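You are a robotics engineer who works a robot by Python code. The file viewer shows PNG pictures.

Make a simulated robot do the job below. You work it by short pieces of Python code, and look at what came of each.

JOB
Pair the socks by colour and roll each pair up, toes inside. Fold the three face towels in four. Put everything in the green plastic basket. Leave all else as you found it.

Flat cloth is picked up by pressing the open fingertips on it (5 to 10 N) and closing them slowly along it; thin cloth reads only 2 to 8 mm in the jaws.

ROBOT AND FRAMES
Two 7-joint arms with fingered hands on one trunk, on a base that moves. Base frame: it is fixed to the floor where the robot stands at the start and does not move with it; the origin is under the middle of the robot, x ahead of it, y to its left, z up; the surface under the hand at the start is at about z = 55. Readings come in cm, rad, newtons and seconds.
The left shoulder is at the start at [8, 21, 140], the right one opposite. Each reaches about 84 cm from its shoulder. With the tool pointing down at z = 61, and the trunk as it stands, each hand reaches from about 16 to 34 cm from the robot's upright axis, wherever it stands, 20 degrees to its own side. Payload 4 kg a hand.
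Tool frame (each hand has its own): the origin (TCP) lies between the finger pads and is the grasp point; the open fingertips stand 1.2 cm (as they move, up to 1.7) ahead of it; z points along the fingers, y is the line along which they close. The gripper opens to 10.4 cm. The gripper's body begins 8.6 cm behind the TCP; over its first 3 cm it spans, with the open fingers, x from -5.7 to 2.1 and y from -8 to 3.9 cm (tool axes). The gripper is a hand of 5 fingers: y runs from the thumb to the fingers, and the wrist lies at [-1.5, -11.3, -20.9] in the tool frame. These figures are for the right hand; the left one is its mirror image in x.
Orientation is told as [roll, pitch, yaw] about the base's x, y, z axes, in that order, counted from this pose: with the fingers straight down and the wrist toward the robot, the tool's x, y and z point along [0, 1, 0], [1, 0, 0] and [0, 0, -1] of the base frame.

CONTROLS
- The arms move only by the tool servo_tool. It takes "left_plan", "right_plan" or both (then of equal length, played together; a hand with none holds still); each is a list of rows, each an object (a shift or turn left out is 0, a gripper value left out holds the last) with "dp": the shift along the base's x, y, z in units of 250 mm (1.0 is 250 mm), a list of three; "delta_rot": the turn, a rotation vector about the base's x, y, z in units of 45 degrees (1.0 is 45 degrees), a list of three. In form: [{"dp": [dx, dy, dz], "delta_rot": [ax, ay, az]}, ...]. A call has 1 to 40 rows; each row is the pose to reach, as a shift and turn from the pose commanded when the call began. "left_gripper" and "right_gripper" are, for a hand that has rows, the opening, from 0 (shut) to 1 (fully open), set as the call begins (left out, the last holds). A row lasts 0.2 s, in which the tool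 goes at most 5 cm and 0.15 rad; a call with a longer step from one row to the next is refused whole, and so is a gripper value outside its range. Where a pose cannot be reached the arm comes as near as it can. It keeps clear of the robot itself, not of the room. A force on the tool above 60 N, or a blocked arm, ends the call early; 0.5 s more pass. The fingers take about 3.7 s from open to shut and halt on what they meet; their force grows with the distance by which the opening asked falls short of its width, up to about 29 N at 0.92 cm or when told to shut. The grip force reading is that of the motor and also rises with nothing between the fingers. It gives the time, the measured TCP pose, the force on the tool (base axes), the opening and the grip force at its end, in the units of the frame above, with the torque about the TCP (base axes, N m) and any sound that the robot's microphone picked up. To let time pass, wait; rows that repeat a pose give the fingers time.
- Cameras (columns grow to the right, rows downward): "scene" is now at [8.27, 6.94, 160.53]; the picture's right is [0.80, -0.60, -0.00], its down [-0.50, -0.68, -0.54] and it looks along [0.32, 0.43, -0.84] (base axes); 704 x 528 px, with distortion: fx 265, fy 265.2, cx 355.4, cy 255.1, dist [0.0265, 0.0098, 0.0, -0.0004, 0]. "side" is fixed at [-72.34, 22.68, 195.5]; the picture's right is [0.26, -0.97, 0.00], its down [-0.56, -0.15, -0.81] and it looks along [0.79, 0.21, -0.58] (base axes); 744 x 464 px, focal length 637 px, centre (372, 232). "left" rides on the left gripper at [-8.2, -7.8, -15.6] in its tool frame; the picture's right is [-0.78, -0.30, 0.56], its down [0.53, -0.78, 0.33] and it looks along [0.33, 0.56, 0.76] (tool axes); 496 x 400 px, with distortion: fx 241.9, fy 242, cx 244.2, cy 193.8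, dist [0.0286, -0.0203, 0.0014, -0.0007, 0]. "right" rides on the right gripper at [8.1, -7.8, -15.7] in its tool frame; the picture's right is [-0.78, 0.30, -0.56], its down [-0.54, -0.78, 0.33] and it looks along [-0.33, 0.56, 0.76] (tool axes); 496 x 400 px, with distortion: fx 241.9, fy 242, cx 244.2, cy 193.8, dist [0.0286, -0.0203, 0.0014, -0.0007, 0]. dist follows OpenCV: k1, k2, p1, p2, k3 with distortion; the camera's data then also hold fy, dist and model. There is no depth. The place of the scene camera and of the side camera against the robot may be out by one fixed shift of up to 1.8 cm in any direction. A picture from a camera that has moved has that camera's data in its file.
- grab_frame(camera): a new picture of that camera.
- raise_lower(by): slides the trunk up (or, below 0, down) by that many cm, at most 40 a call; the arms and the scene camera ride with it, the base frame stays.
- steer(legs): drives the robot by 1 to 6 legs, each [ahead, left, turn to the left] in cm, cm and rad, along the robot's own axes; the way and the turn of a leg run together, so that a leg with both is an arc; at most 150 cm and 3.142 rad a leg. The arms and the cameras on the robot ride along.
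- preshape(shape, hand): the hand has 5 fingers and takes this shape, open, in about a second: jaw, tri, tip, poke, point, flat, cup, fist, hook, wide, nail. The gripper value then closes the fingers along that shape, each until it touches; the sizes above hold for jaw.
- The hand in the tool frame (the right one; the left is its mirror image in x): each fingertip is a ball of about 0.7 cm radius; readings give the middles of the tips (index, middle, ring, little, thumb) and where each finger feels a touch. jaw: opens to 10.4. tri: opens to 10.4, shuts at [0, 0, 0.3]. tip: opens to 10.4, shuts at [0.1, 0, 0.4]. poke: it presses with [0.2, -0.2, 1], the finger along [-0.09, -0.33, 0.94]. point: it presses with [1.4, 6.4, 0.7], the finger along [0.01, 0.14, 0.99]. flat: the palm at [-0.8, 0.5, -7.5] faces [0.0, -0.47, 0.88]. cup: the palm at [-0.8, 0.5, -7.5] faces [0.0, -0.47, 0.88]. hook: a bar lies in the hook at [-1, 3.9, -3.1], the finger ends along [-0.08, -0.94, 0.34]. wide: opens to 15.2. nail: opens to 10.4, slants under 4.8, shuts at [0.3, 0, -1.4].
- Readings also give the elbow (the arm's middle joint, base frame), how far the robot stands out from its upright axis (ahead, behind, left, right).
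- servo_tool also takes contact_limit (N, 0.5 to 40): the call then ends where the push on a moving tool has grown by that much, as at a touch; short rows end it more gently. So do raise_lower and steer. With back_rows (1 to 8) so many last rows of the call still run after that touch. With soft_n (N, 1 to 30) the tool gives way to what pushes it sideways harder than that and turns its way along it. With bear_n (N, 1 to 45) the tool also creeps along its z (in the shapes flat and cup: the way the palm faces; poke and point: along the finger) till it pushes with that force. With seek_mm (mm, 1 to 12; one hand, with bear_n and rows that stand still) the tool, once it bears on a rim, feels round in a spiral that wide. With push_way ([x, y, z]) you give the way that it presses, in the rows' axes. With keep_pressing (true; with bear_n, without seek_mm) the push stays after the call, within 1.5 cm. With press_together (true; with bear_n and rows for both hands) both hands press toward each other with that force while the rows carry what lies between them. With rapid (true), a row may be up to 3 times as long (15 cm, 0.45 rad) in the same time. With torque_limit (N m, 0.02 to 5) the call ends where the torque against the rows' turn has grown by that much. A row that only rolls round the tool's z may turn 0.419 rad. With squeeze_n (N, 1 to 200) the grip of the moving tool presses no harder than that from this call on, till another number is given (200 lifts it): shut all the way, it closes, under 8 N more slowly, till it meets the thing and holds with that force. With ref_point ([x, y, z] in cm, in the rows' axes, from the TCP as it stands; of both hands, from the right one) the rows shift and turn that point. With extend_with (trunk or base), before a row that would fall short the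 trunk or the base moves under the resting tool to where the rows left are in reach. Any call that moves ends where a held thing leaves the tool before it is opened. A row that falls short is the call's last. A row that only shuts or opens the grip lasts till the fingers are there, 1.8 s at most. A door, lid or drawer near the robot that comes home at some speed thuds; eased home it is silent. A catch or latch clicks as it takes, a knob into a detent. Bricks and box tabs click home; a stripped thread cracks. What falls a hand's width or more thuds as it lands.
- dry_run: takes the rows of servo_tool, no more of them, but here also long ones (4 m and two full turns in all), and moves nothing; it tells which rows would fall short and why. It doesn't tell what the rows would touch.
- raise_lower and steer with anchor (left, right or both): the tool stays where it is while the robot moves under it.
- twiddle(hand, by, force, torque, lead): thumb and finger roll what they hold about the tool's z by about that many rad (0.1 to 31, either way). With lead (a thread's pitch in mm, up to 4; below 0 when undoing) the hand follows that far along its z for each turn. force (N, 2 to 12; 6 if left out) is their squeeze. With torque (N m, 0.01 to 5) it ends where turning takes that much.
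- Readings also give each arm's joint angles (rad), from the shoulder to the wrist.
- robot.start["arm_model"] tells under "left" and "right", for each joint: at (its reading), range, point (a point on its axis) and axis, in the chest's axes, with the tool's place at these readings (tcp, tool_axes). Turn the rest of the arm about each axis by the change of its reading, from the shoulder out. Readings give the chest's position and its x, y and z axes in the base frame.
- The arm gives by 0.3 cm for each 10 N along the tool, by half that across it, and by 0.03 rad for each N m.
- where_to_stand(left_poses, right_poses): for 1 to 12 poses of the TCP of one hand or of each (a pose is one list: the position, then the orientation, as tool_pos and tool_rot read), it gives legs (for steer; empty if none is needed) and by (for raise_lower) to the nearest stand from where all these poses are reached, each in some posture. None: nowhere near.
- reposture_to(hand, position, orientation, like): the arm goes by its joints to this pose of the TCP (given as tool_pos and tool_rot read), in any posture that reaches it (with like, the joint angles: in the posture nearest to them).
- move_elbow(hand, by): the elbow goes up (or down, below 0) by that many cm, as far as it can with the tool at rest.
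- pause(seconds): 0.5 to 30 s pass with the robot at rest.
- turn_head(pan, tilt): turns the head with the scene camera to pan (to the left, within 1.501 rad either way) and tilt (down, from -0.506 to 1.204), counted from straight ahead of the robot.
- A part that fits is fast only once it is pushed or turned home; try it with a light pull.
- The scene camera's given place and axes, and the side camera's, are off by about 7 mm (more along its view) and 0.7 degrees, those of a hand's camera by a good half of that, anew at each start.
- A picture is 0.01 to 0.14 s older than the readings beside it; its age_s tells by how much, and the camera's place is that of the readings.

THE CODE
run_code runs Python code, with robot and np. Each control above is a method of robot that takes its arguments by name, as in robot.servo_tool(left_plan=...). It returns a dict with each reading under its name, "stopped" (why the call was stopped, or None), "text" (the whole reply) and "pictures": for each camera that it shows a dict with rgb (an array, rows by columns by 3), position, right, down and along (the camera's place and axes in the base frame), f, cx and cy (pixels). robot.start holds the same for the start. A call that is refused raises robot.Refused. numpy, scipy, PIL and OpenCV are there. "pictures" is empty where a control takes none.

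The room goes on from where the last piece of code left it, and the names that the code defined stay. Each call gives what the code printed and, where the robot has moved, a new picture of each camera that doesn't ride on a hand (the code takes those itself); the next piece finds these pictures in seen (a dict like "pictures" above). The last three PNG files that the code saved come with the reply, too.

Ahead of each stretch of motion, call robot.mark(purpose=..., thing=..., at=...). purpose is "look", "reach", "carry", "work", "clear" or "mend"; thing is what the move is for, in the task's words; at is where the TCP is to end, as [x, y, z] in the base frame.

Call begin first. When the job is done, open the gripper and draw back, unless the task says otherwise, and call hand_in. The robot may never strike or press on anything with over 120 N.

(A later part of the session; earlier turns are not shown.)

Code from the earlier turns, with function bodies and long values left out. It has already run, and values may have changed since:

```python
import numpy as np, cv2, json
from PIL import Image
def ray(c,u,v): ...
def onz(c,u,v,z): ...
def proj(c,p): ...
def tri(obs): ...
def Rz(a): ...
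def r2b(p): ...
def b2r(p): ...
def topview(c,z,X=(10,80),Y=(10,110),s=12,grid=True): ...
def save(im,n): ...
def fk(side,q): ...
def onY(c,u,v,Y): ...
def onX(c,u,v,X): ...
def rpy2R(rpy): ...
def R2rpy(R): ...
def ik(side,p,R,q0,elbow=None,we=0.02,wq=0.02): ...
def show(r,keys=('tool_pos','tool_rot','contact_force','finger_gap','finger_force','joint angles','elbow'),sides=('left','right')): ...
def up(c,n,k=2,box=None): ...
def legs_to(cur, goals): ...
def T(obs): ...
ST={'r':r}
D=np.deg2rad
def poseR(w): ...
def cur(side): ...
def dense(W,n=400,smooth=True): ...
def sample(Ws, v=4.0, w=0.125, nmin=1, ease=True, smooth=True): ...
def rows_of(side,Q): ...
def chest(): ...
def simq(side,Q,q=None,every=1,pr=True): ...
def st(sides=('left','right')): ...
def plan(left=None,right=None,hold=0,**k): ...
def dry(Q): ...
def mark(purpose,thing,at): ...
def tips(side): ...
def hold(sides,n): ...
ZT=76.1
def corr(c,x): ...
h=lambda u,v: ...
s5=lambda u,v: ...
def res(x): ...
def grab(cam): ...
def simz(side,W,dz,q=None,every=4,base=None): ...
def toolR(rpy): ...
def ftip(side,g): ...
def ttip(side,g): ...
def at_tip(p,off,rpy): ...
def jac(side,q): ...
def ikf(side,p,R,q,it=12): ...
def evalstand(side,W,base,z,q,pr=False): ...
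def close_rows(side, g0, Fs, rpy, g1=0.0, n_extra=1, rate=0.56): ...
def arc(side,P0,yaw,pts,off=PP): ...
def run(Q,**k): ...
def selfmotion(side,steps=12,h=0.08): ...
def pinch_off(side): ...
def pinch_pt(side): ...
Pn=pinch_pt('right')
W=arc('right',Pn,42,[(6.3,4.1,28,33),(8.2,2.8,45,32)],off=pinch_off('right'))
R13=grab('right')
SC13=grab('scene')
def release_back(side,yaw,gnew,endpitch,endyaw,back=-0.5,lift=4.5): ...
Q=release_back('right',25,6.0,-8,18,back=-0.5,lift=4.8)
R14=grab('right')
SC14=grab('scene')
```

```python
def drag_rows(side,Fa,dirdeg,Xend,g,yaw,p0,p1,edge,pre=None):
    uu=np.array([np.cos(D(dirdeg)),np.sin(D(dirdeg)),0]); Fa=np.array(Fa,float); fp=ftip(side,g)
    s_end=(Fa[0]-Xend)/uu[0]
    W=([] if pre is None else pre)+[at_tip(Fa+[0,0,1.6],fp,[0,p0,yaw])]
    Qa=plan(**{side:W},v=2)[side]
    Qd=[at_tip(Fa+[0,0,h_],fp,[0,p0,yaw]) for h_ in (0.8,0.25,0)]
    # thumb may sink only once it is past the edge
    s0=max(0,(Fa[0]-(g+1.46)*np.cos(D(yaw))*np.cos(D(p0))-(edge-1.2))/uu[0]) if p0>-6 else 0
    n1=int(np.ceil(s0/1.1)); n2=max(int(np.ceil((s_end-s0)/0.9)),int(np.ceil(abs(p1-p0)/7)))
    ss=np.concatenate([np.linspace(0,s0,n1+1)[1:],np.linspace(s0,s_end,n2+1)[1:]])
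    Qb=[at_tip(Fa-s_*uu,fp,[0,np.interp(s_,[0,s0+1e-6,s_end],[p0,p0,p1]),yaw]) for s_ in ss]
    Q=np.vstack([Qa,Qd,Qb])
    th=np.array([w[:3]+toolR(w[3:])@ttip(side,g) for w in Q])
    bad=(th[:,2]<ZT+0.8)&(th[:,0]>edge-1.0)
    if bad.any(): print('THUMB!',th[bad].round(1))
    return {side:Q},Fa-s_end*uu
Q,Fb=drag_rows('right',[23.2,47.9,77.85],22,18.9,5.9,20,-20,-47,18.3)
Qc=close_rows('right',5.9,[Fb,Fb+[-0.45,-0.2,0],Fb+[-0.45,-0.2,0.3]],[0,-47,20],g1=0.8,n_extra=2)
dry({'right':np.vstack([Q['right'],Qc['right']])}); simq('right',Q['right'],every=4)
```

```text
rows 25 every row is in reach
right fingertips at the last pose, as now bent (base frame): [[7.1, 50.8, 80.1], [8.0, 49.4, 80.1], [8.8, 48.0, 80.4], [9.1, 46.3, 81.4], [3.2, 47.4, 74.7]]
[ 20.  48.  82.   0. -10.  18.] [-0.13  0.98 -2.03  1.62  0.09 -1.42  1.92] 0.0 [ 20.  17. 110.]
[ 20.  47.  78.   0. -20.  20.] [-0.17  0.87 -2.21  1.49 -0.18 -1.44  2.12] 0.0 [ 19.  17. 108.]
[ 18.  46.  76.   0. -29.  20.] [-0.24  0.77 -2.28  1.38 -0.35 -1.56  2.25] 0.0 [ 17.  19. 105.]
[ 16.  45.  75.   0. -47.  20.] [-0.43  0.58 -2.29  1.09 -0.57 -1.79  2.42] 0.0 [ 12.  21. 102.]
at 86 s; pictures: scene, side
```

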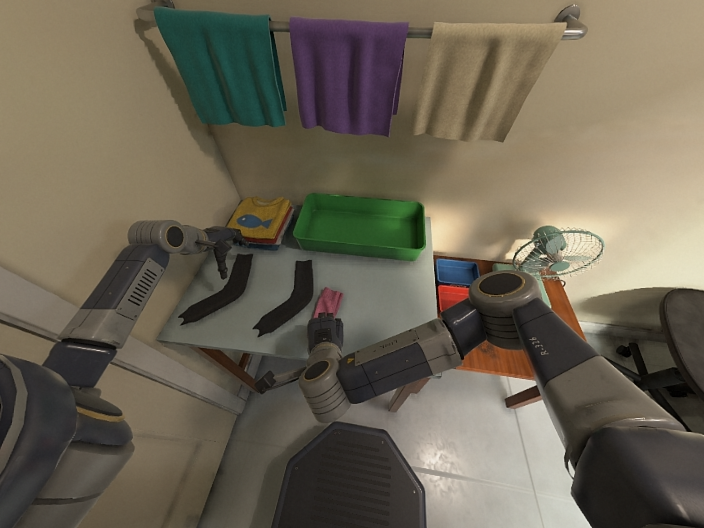

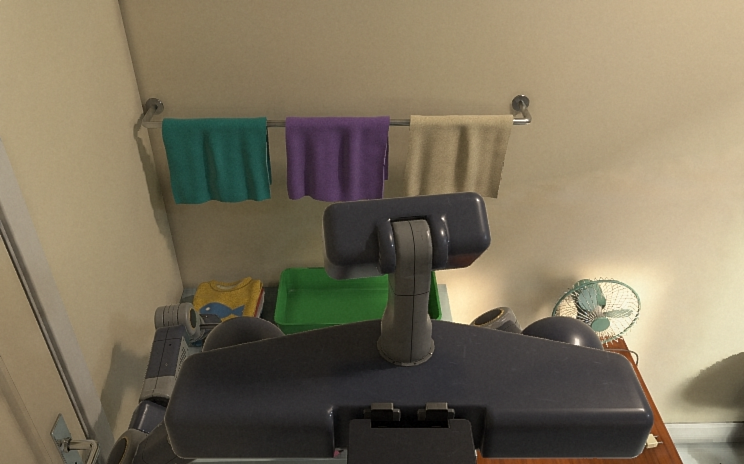

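```python
mark('work','pink socks',Q['right'][-1])
run(Q); print(b2r(tips('right')).round(1))
Ra=grab('right')
run(Qc,rg=0,squeeze_n=8); print(b2r(tips('right')).round(1),pinch_pt('right').round(1))
Rb=grab('right'); SCb=grab('scene')
def crop(c,box,k): 
    im=Image.fromarray(c['rgb']).crop(box); return np.array(im.resize((int(im.width*k),int(im.height*k)),Image.LANCZOS))
save(np.hstack([crop(Ra,(130,130,330,330),3),crop(Rb,(130,130,330,330),3),topview(SCb,77.5,X=(12,42),Y=(38,60),s=20)[:600]]),'a.png')
```

```text
t 89.6 stopped: None chest z 125.93
  right [16.2, 45.4, 75.5, 0.0, -46.9, 20.1] F [0.2, -1.5, 0.9] gap 6.02 gf 0.1 q [-0.35, 0.53, -2.26, 1.1, -0.68, -1.76, 2.37] elb [11.0, 19.0, 101.0]
[[18.6 47.  77.9]
 [19.2 45.4 77.9]
 [19.5 43.8 78.3]
 [19.3 42.  79.2]
 [13.9 44.6 72.5]]
t 92.5 stopped: None chest z 125.92
  right [17.3, 45.9, 77.7, -0.2, -47.3, 19.8] F [-0.7, -0.4, -0.1] gap 0.0 gf 8.1 q [-0.26, 0.56, -2.25, 1.18, -0.74, -1.75, 2.29] elb [12.0, 18.0, 101.0]
[[17.7 46.9 77.6]
 [18.2 45.  77.7]
 [18.3 43.4 77.7]
 [18.1 41.5 78.7]
 [16.8 45.8 76.5]] [17.4 45.9 77.1]
at 93 s; pictures: scene, side, a.png
```

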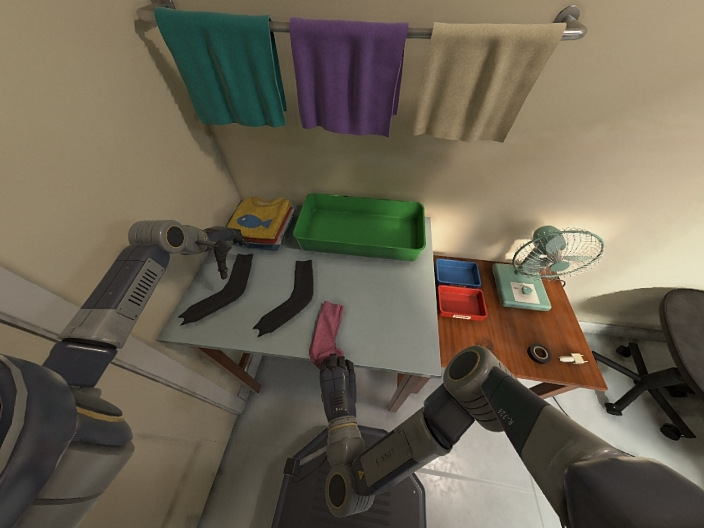

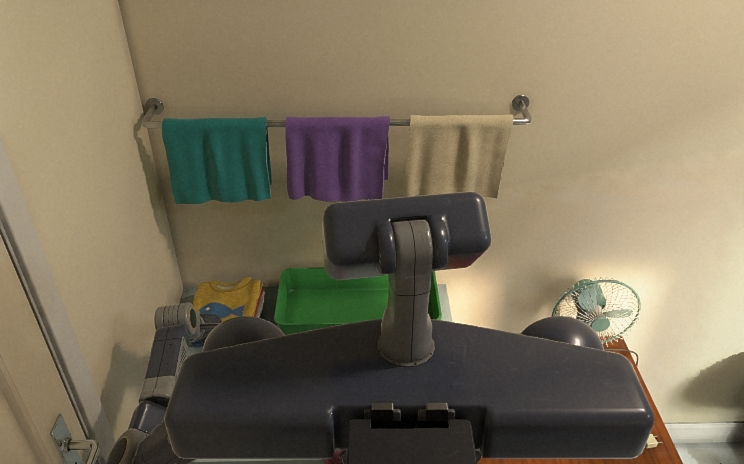

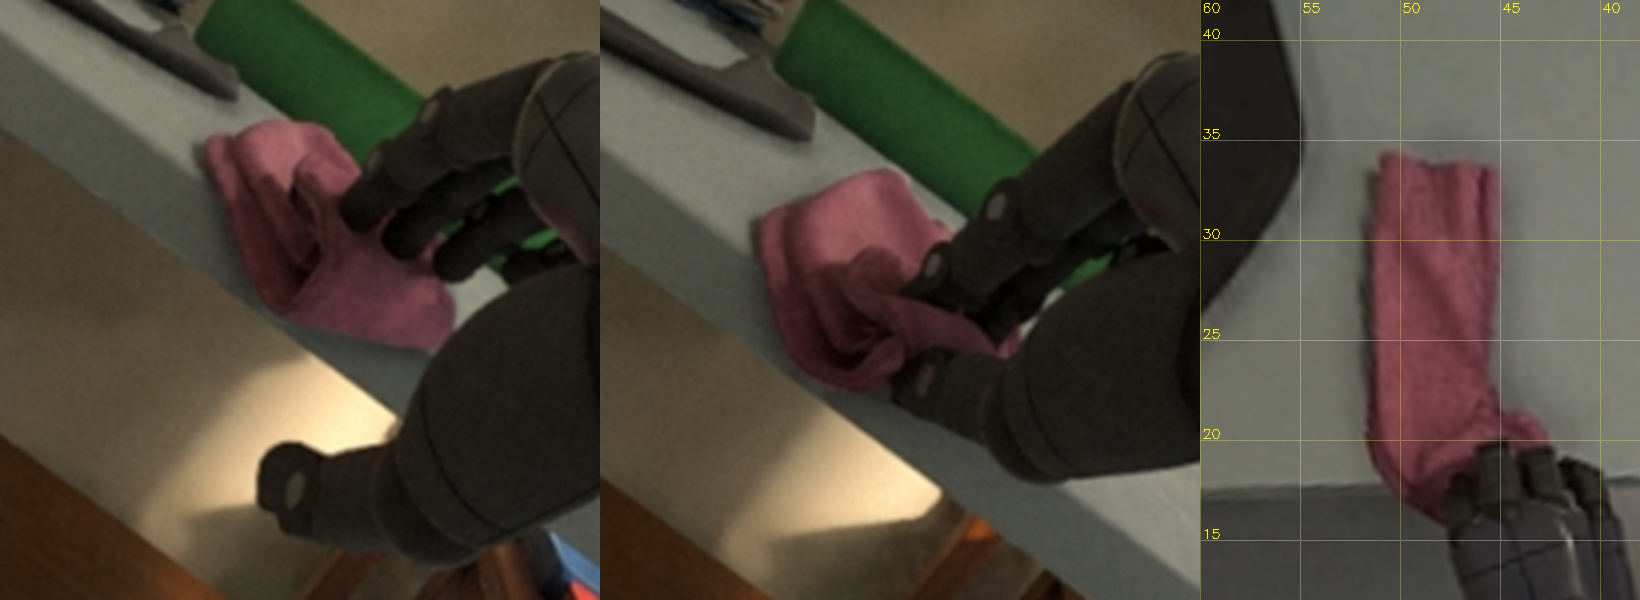

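```python
Pn=pinch_pt('right')
W=arc('right',Pn,23,[(0.4,2.5,-35,20),(1.7,3.9,-16,20),(3.6,4.6,6,21),(5.6,4.2,27,22),(7.3,3.1,45,22)],off=pinch_off('right'))
Q=plan(right=W,v=1.5); mark('work','pink socks',W[-1])
d=robot.dry_run(right_plan=rows_of('right',Q['right'])); print(d['text'][:200])
if d['text'].startswith('every'):
    run(Q); print(pinch_pt('right').round(1))
    Rb=grab('right'); SCb=grab('scene')
    save(np.hstack([crop(Rb,(130,130,330,330),3),topview(SCb,77.5,X=(12,42),Y=(38,60),s=20)[:600]]),'a.png')
```

```text
every row is in reach
right fingertips at the last pose, as now bent (base frame): [[10.9, 54.2, 78.5], [12.1, 52.6, 78.5], [13.0, 51.4, 79.1], [14.8, 50.8, 79.8], [10.5, 53.1, 79.7]]
t 96.2 stopped: None chest z 125.98
  right [24.7, 49.0, 79.2, 0.2, 45.1, 21.8] F [-2.0, -0.4, 2.4] gap 0.0 gf 8.0 q [-0.41, 1.06, -1.43, 0.63, 1.25, -1.35, 0.68] elb [20.0, 24.0, 111.0]
[24.2 48.6 79.2]
at 96 s; pictures: scene, side, a.png
```

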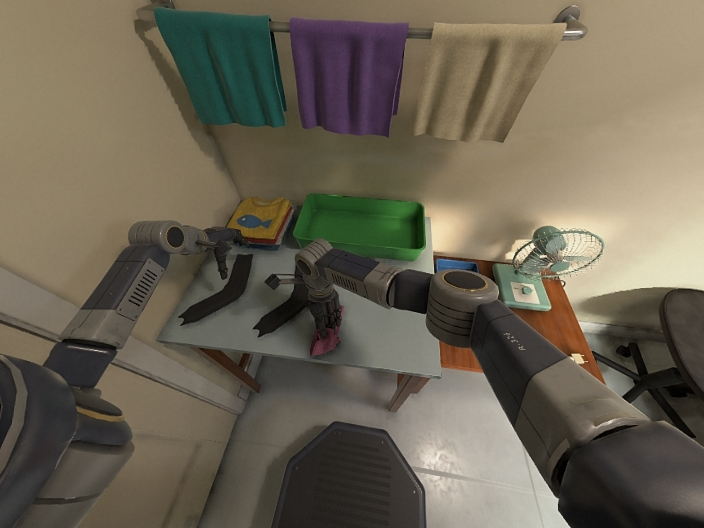

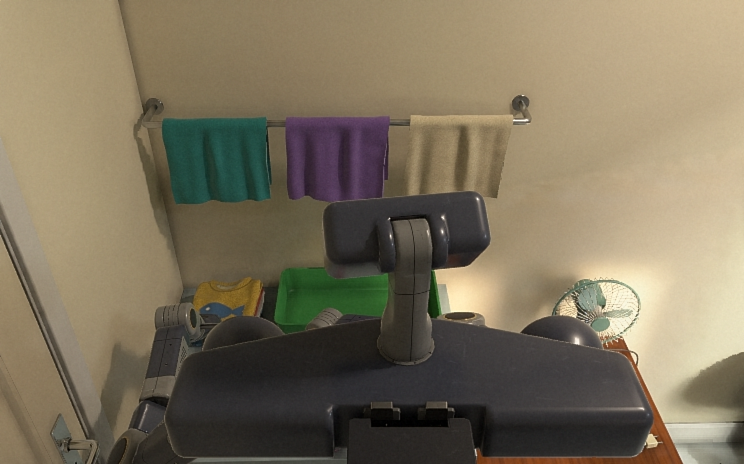

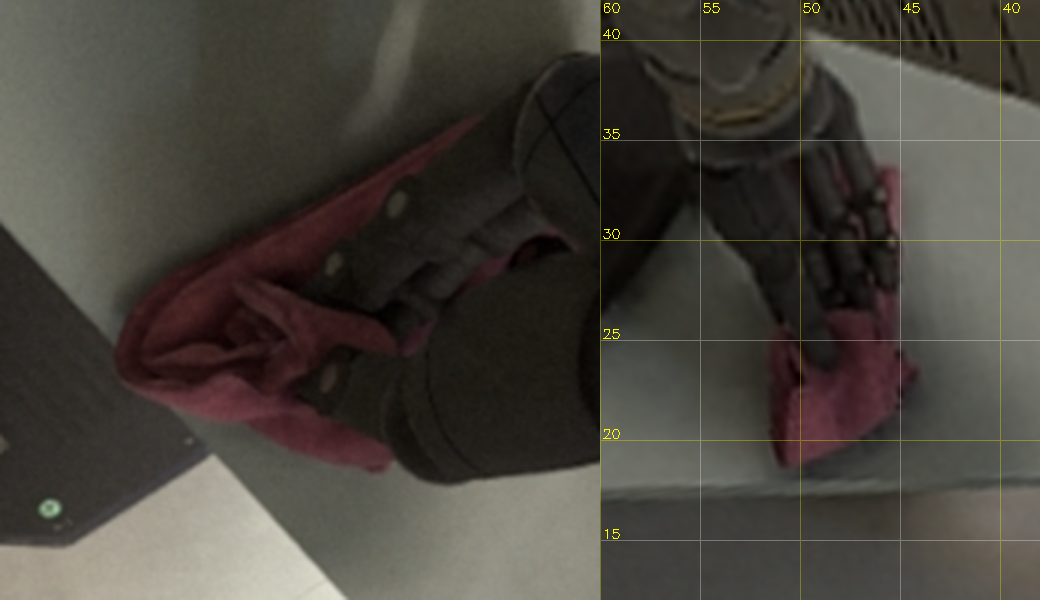

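```python
Q=release_back('right',12,6.5,-10,10,back=-0.5,lift=5.0)
mark('clear','pink socks',Q['right'][-1])
run(Q,rg=6.5)
R14=grab('right'); SC14=grab('scene')
save(np.hstack([crop(R14,(130,140,330,340),3),topview(R14,76.3,X=(14,38),Y=(38,58),s=25)[:600],topview(R14,78.5,X=(14,38),Y=(38,58),s=25)[:600]]),'a.png')
```

```text
t 99.7 stopped: None chest z 125.94
  right [20.3, 48.2, 83.4, -0.2, -10.0, 10.0] F [-0.3, -1.2, -0.1] gap 6.49 gf 0.1 q [-0.2, 0.95, -1.93, 1.59, 0.13, -1.57, 1.95] elb [20.0, 18.0, 109.0]
at 100 s; pictures: scene, side, a.png
```

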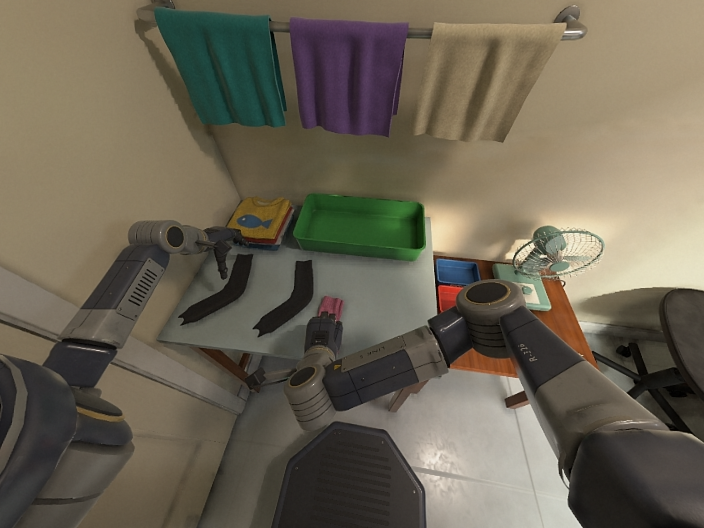

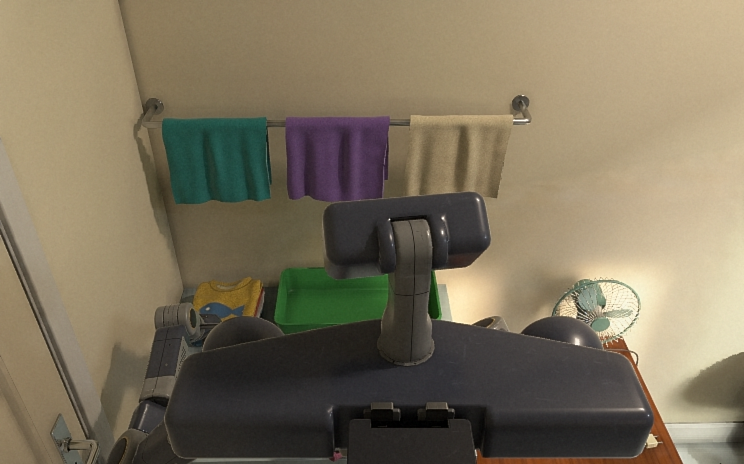

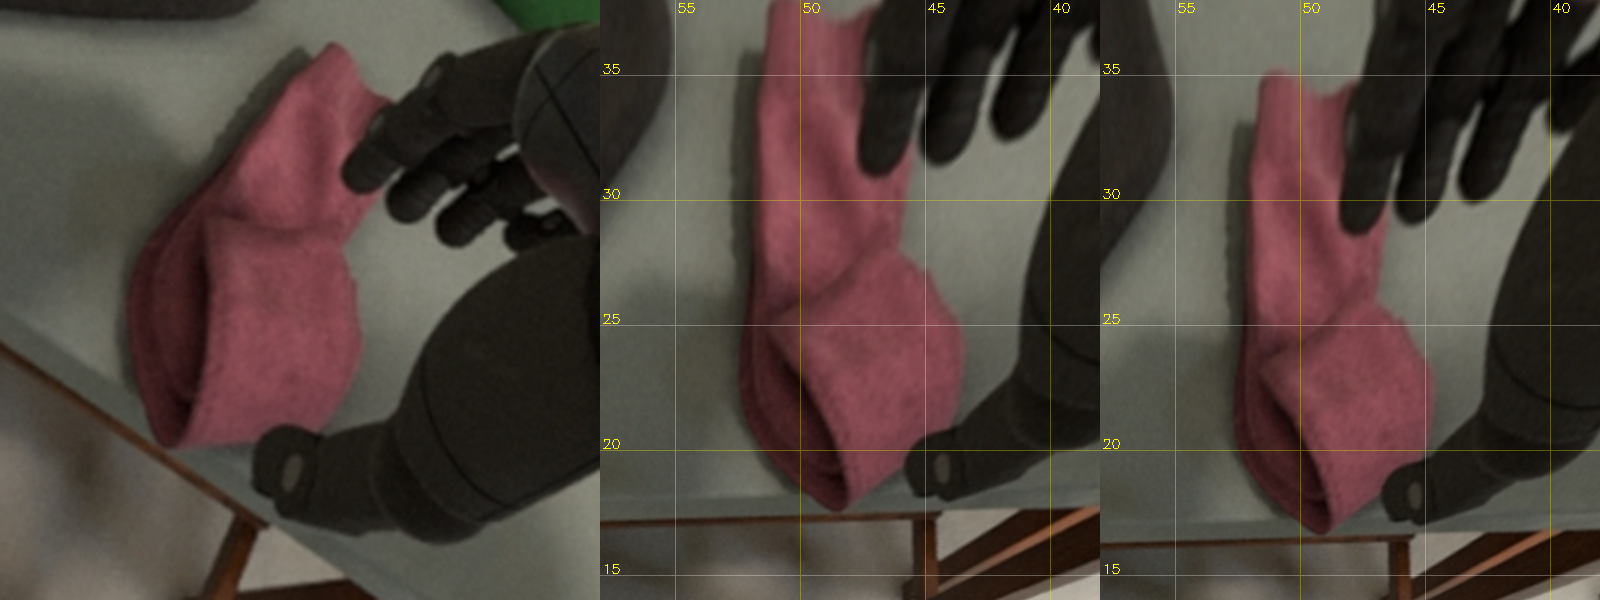

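```python
def gam(im,g=0.6): return (255*(im/255.)**g).astype(np.uint8)
save(gam(np.hstack([crop(Rb,(150,180,290,310),6),crop(R14,(150,170,290,300),6)])),'a.png')
save(np.hstack([topview(SCb,77,X=(12,42),Y=(38,60),s=20),topview(SC14,77,X=(12,42),Y=(38,60),s=20)]),'b.png')
```

```text
at 100 s; pictures: a.png, b.png
```

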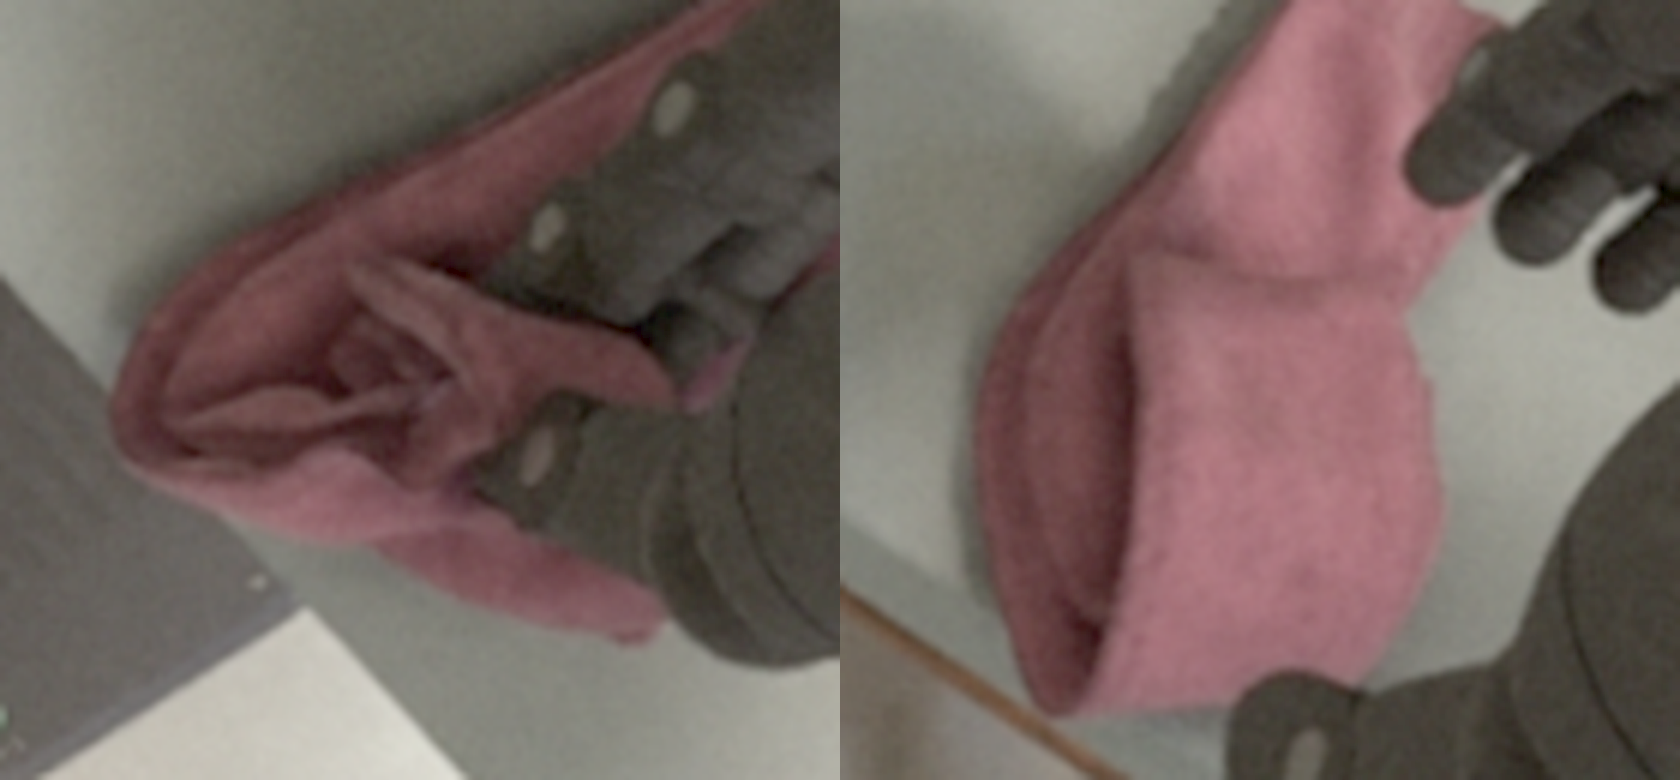

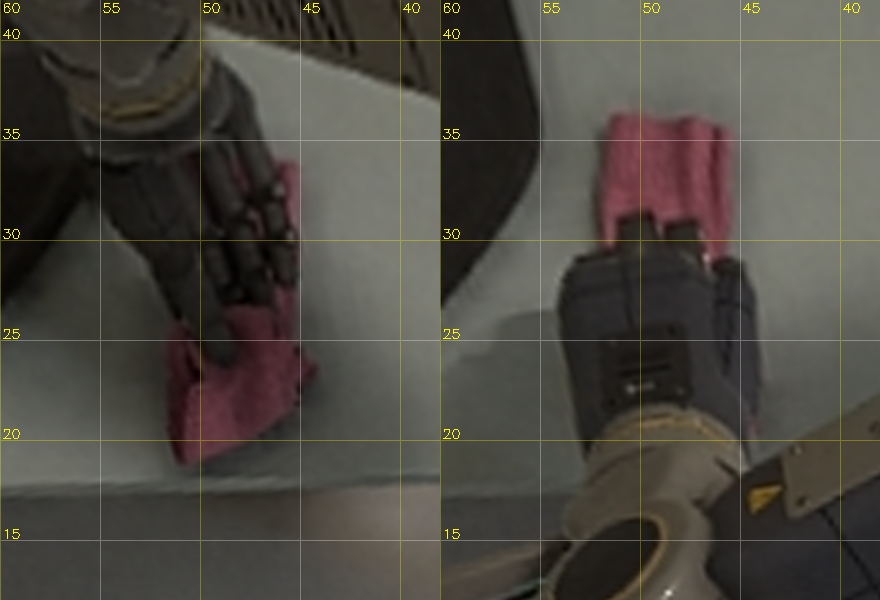

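```python
Q,Fb=drag_rows('right',[21.7,47.9,77.75],28,18.9,6.4,26,-25,-47,18.3)
Qc=close_rows('right',6.4,[Fb,Fb+[-0.45,-0.2,0],Fb+[-0.45,-0.2,0.3]],[0,-47,26],g1=0.6,n_extra=2)
d=robot.dry_run(right_plan=rows_of('right',np.vstack([Q['right'],Qc['right']]))); print(d['text'][:200])
if d['text'].startswith('every'):
    mark('mend','pink socks',Q['right'][-1])
    run(Q); Ra=grab('right')
    run(Qc,rg=0,squeeze_n=8); print(b2r(tips('right')).round(1),pinch_pt('right').round(1))
    Rb=grab('right'); SCb=grab('scene')
    save(np.hstack([gam(crop(Ra,(150,150,300,300),4),0.7),gam(crop(Rb,(150,150,300,300),4),0.7),topview(SCb,77.5,X=(12,42),Y=(38,60),s=20)[:600]]),'a.png')
```

```text
every row is in reach
right fingertips at the last pose, as now bent (base frame): [[7.1, 51.3, 80.3], [8.2, 50.0, 80.2], [9.1, 48.6, 80.5], [9.5, 46.9, 81.5], [3.2, 47.2, 74.4]]
t 102.7 stopped: None chest z 126.0
  right [16.1, 45.3, 75.2, -0.2, -47.0, 26.4] F [0.5, -0.9, 0.9] gap 6.66 gf 0.0 q [-0.26, 0.57, -2.39, 1.13, -0.73, -1.7, 2.4] elb [12.0, 18.0, 102.0]
t 105.8 stopped: None chest z 125.91
  right [17.4, 46.0, 77.6, 0.5, -47.1, 25.4] F [-1.0, -0.6, 1.6] gap 0.0 gf 7.9 q [-0.18, 0.61, -2.37, 1.23, -0.78, -1.68, 2.32] elb [13.0, 17.0, 102.0]
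[[17.8 47.  77.7]
 [18.6 45.3 77.8]
 [18.8 43.5 77.6]
 [18.6 41.8 78.5]
 [16.8 45.9 76.4]] [17.5 46.  77.1]
at 106 s; pictures: scene, side, a.png
```

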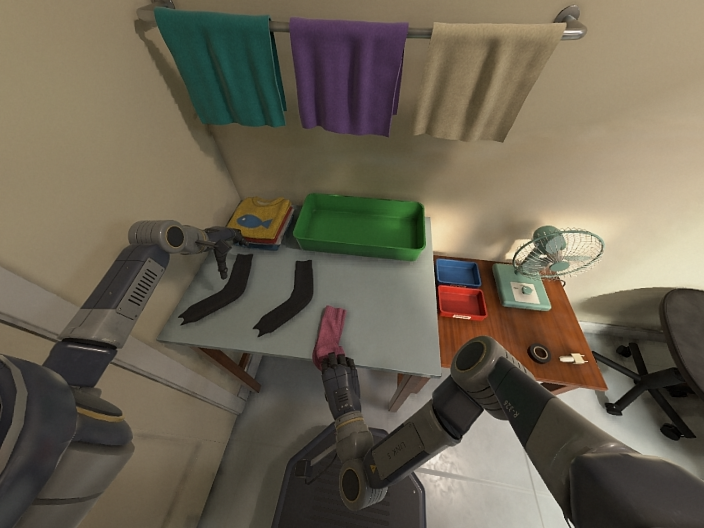

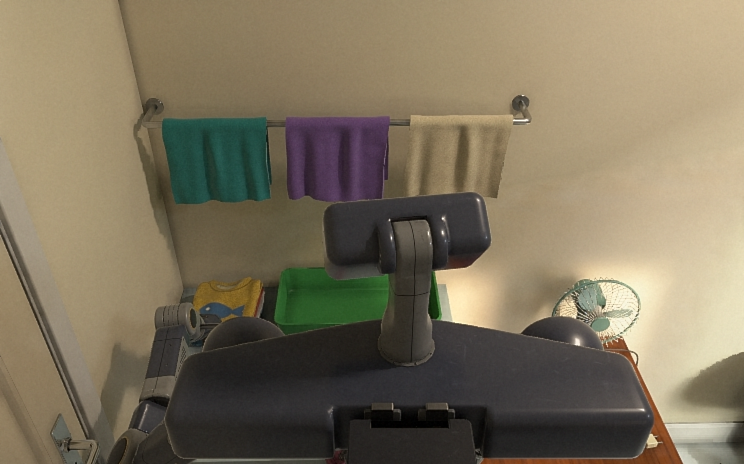

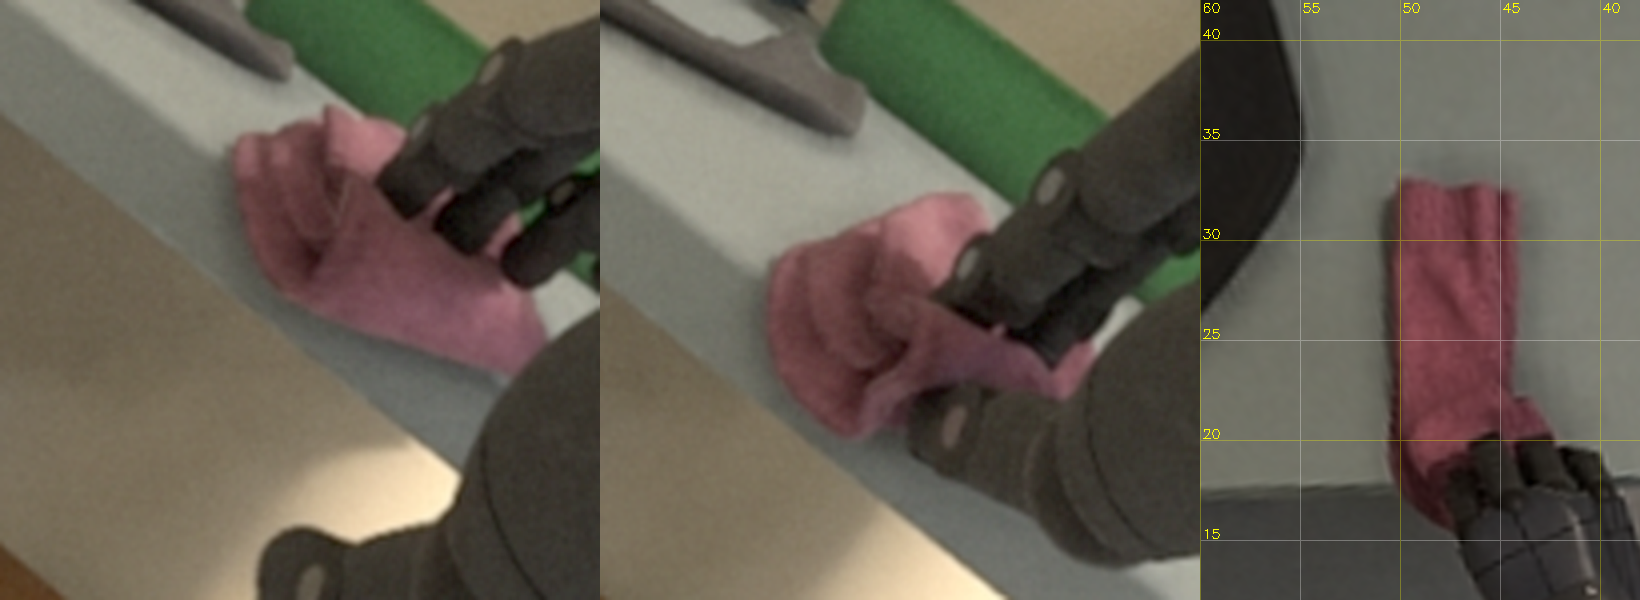

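```python
Pn=pinch_pt('right')
W=arc('right',Pn,11,[(0.5,2.7,-35,25),(2.2,4.5,-14,22),(4.6,5.2,8,18),(7.3,4.5,28,14),(9.4,2.9,43,11)],off=pinch_off('right'))
Q=plan(right=W,v=1.7); mark('work','pink socks',W[-1])
d=robot.dry_run(right_plan=rows_of('right',Q['right'])); print(d['text'][:200])
if d['text'].startswith('every'):
    run(Q); print(pinch_pt('right').round(1),b2r(tips('right')).round(1))
    Rb=grab('right'); SCb=grab('scene')
    save(np.hstack([gam(crop(Rb,(150,150,300,300),4),0.65),topview(SCb,77.5,X=(12,42),Y=(38,60),s=20)[:600]]),'a.png')
```

```text
every row is in reach
right fingertips at the last pose, as now bent (base frame): [[14.0, 54.0, 78.2], [14.8, 52.4, 78.2], [15.4, 50.8, 78.9], [16.9, 49.9, 79.7], [13.1, 52.9, 79.5]]
t 109.5 stopped: None chest z 126.01
  right [27.3, 47.9, 79.0, 0.2, 43.3, 11.3] F [-0.8, 0.2, 2.0] gap 0.0 gf 8.0 q [-0.34, 1.04, -1.4, 0.65, 1.2, -1.32, 0.8] elb [20.0, 22.0, 111.0]
[26.8 47.7 78.9] [[27.2 48.5 78.3]
 [27.5 46.8 78.3]
 [27.8 45.2 78.9]
 [29.  43.9 79.8]
 [26.2 47.7 79.5]]
at 110 s; pictures: scene, side, a.png
```

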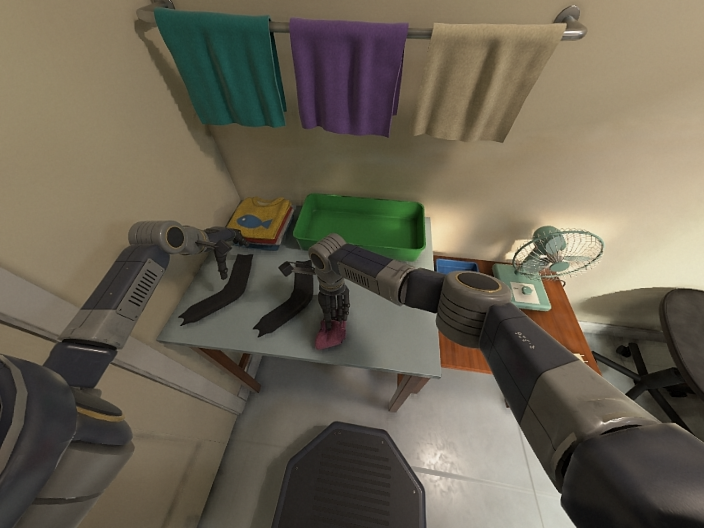

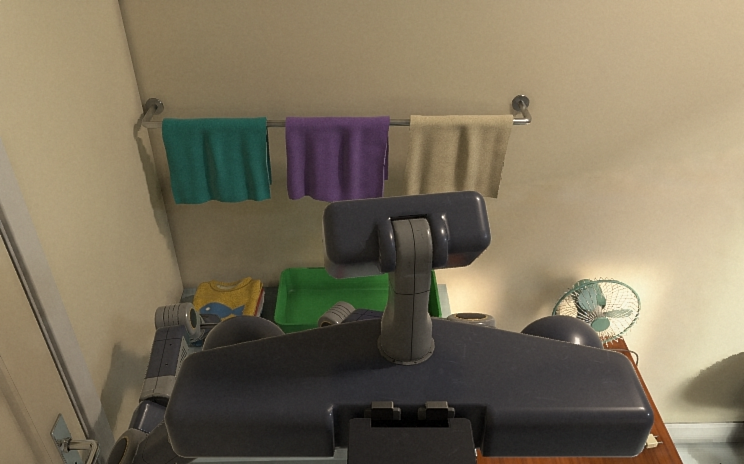

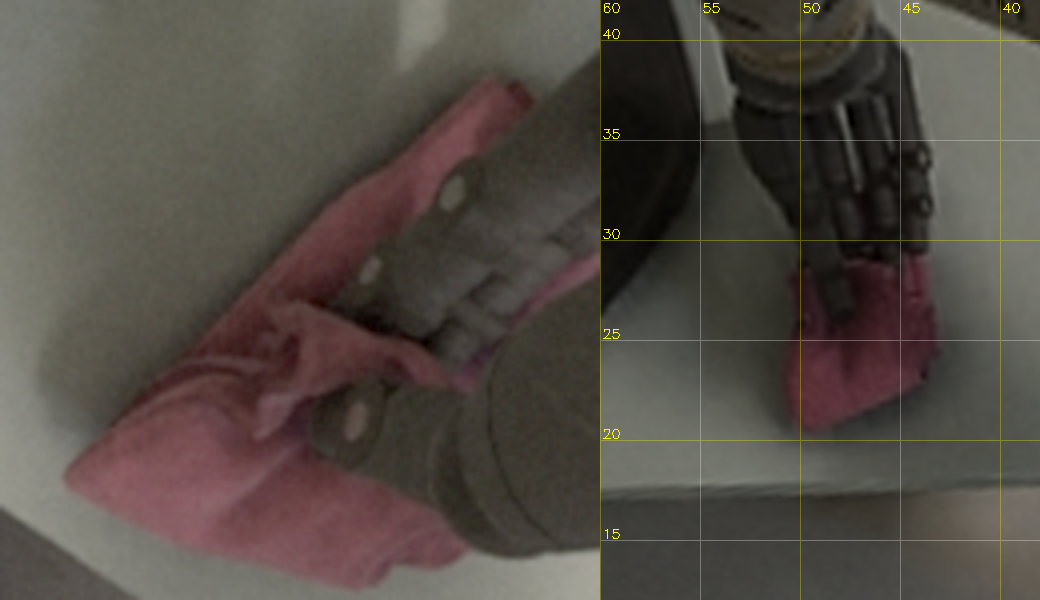

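```python
def thumb_release(side,dirdeg,g,steps,yaw=None):
    uu=np.array([np.cos(D(dirdeg)),np.sin(D(dirdeg)),0]); c=cur(side); t=np.array(ST['r'][side+'_fingertips'])[4]
    T0=c[:3]+toolR(c[3:])@t; rows=[]; yaw=c[5] if yaw is None else yaw
    for i,(s_,h_,pit) in enumerate(steps):
        tt=ttip(side,min(g,0.56*(i+0.7)))
        rows.append(at_tip(np.array([T0[0],T0[1],ZT+h_])+s_*uu,tt,[0,pit,c[5]+(yaw-c[5])*min(1,(i+1)/5)]))
    return {side:np.array(rows)}
Q=thumb_release('right',4,1.6,[(0.1,3.35,38),(0.4,3.3,32),(0.9,3.2,26),(1.5,3.05,20),(2.2,2.9,14),(2.9,2.75,9),(3.6,2.6,5),(4.2,2.5,3)],yaw=5)
mark('work','pink socks',Q['right'][-1])
run(Q,rg=1.6); print(b2r(tips('right')).round(1))
Rb=grab('right'); SCb=grab('scene')
save(np.hstack([gam(crop(Rb,(150,150,300,300),4),0.65),topview(SCb,77.5,X=(12,42),Y=(38,60),s=20)[:600]]),'a.png')
```

```text
t 111.7 stopped: None chest z 125.95
  right [32.0, 48.2, 78.8, 0.0, 2.9, 5.0] F [-1.3, -0.7, -0.1] gap 1.6 gf 0.2 q [-0.16, 1.01, -1.76, 1.16, 0.45, -1.16, 1.63] elb [20.0, 17.0, 110.0]
[[33.4 48.9 78.3]
 [33.5 47.3 78.4]
 [33.7 45.6 78.6]
 [34.2 44.  79.9]
 [30.3 48.  78.6]]
at 112 s; pictures: scene, side, a.png
```

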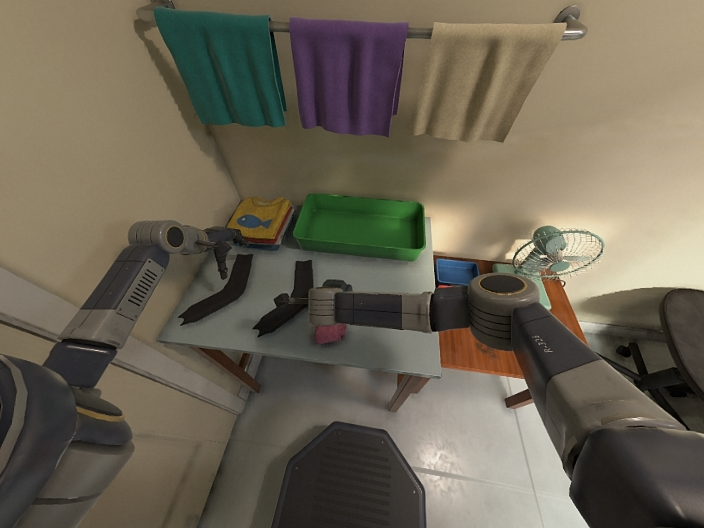

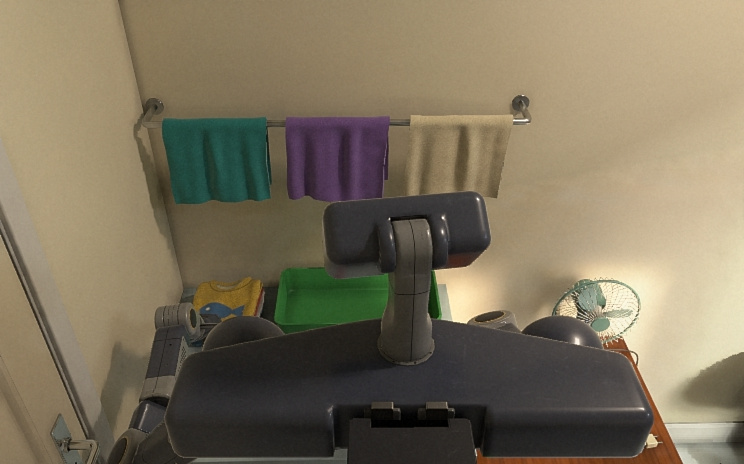

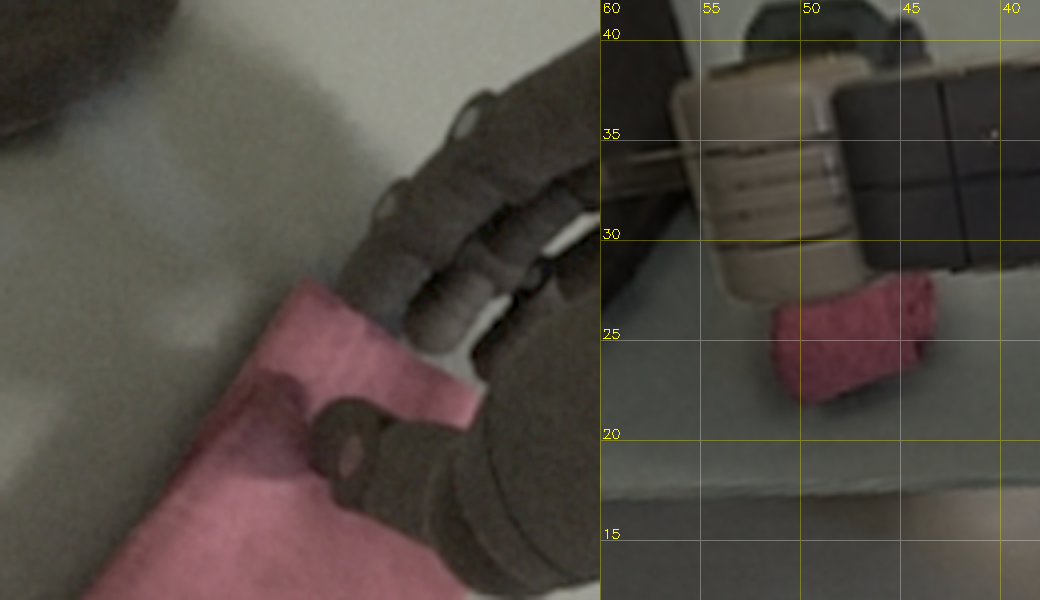

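```python
mark('reach','pink socks',[19,46,80])
Q=plan(right=[[31.5,48,83,0,0,5],[20,46,83.5,0,-28,8]],v=2.5); run(Q)
Rb=grab('right')
ST['r']=robot.preshape(shape='flat',hand='right'); st(['right']); print(ST['r']['right_fingertips']); print(b2r(tips('right')).round(1))
Rc_=grab('right'); SCb=grab('scene')
save(np.hstack([gam(crop(Rb,(110,100,310,300),3),0.7),gam(crop(Rc_,(110,60,410,360),2),0.7),topview(Rb,77.5,X=(12,42),Y=(38,60),s=20)[:600]]),'a.png')
```

```text
t 113.8 stopped: None chest z 126.0
  right [20.0, 45.9, 83.5, -0.2, -28.0, 8.2] F [0.9, -1.1, -2.0] gap 1.6 gf 0.1 q [-0.26, 0.86, -2.1, 1.56, -0.18, -1.8, 2.15] elb [18.0, 20.0, 107.0]
t 114.7 stopped: None chest z 126.0
  right [20.0, 46.0, 83.5, -0.2, -27.9, 8.2] F [0.9, -1.1, -2.0] gap 9.61 gf 0.0 q [-0.26, 0.86, -2.1, 1.56, -0.17, -1.79, 2.15] elb [18.0, 20.0, 107.0]
[[1.05, 9.12, -1.9], [-1.09, 10.02, -1.21], [-3.13, 9.54, -2.11], [-5.52, 6.96, -3.02], [4.52, 5.4, -4.67]]
[[26.9 48.  89.5]
 [28.4 46.1 89.3]
 [27.8 43.9 89.8]
 [25.5 41.2 89.5]
 [21.9 50.8 90.2]]
at 115 s; pictures: scene, side, a.png
```

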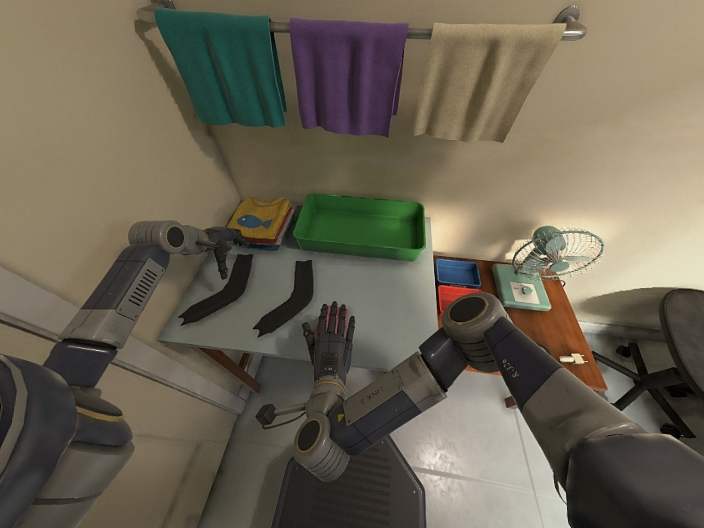

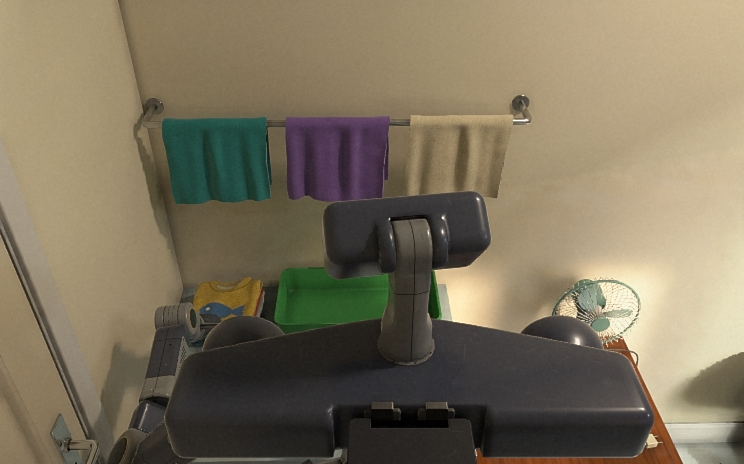

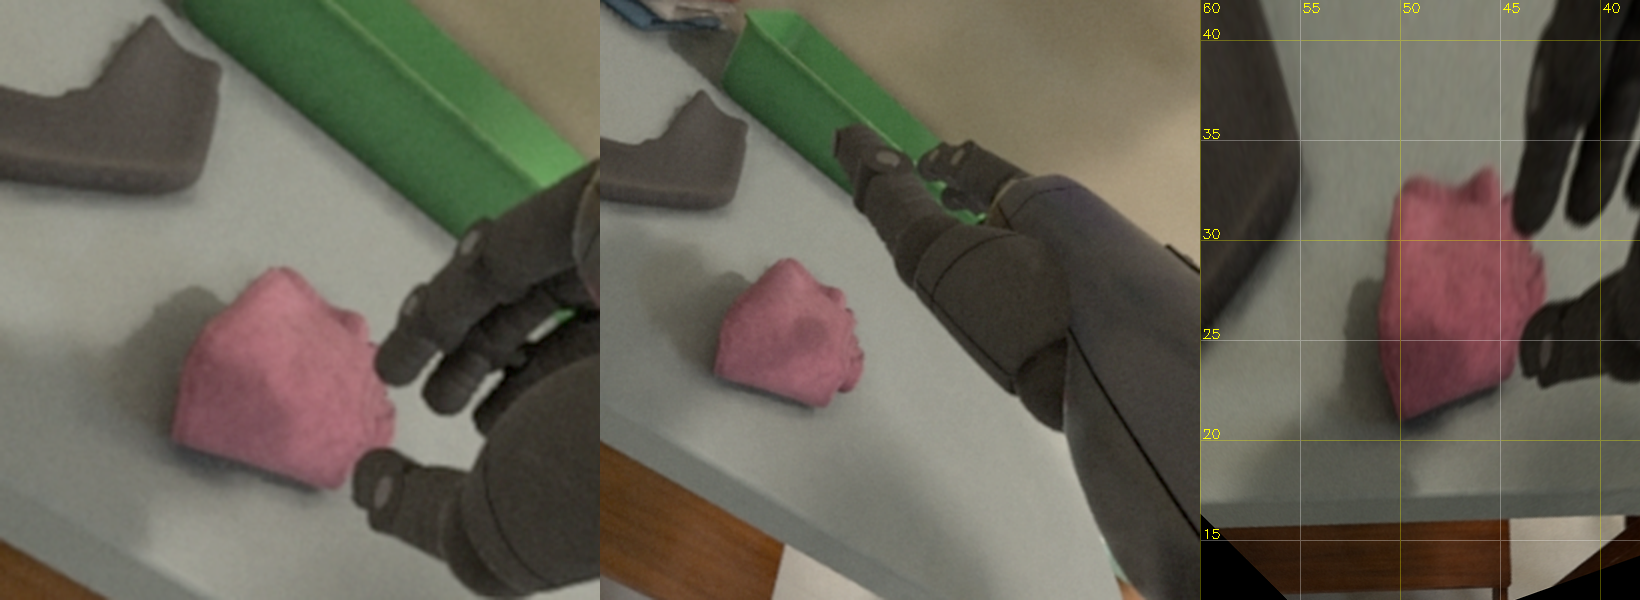

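```python
zr=ZT+1.9-5.2
mark('work','pink socks',[31,48,zr])
run(plan(right=[[21.3,46.6,76,0,-28,8],[21.4,46.7,zr,0,-28,8]],v=2)); Ra=grab('right'); SCa=grab('scene')
run(plan(right=[[30.3,47.9,zr,0,-28,5]],v=1.0)); Rb=grab('right'); SCb=grab('scene')
save(np.vstack([np.hstack([gam(crop(Ra,(130,60,380,260),3),0.7),topview(SCa,78,X=(14,44),Y=(38,60),s=20)[:600]]),np.hstack([gam(crop(Rb,(130,60,380,260),3),0.7),topview(SCb,78,X=(14,44),Y=(38,60),s=20)[:600]])]),'a.png')
```

```text
t 116.6 stopped: None chest z 125.99
  right [21.4, 46.7, 72.8, -0.1, -28.2, 7.7] F [0.3, -0.5, -0.5] gap 0.0 gf 0.1 q [-0.4, 0.69, -2.08, 1.1, -0.24, -1.54, 2.31] elb [14.0, 21.0, 104.0]
t 119.1 stopped: None chest z 125.94
  right [30.3, 47.9, 72.8, 0.4, -28.0, 4.8] F [-0.5, -1.1, -0.1] gap 0.0 gf 0.1 q [-0.4, 0.78, -2.01, 0.92, -0.17, -1.33, 2.28] elb [16.0, 22.0, 105.0]
at 119 s; pictures: scene, side, a.png
```

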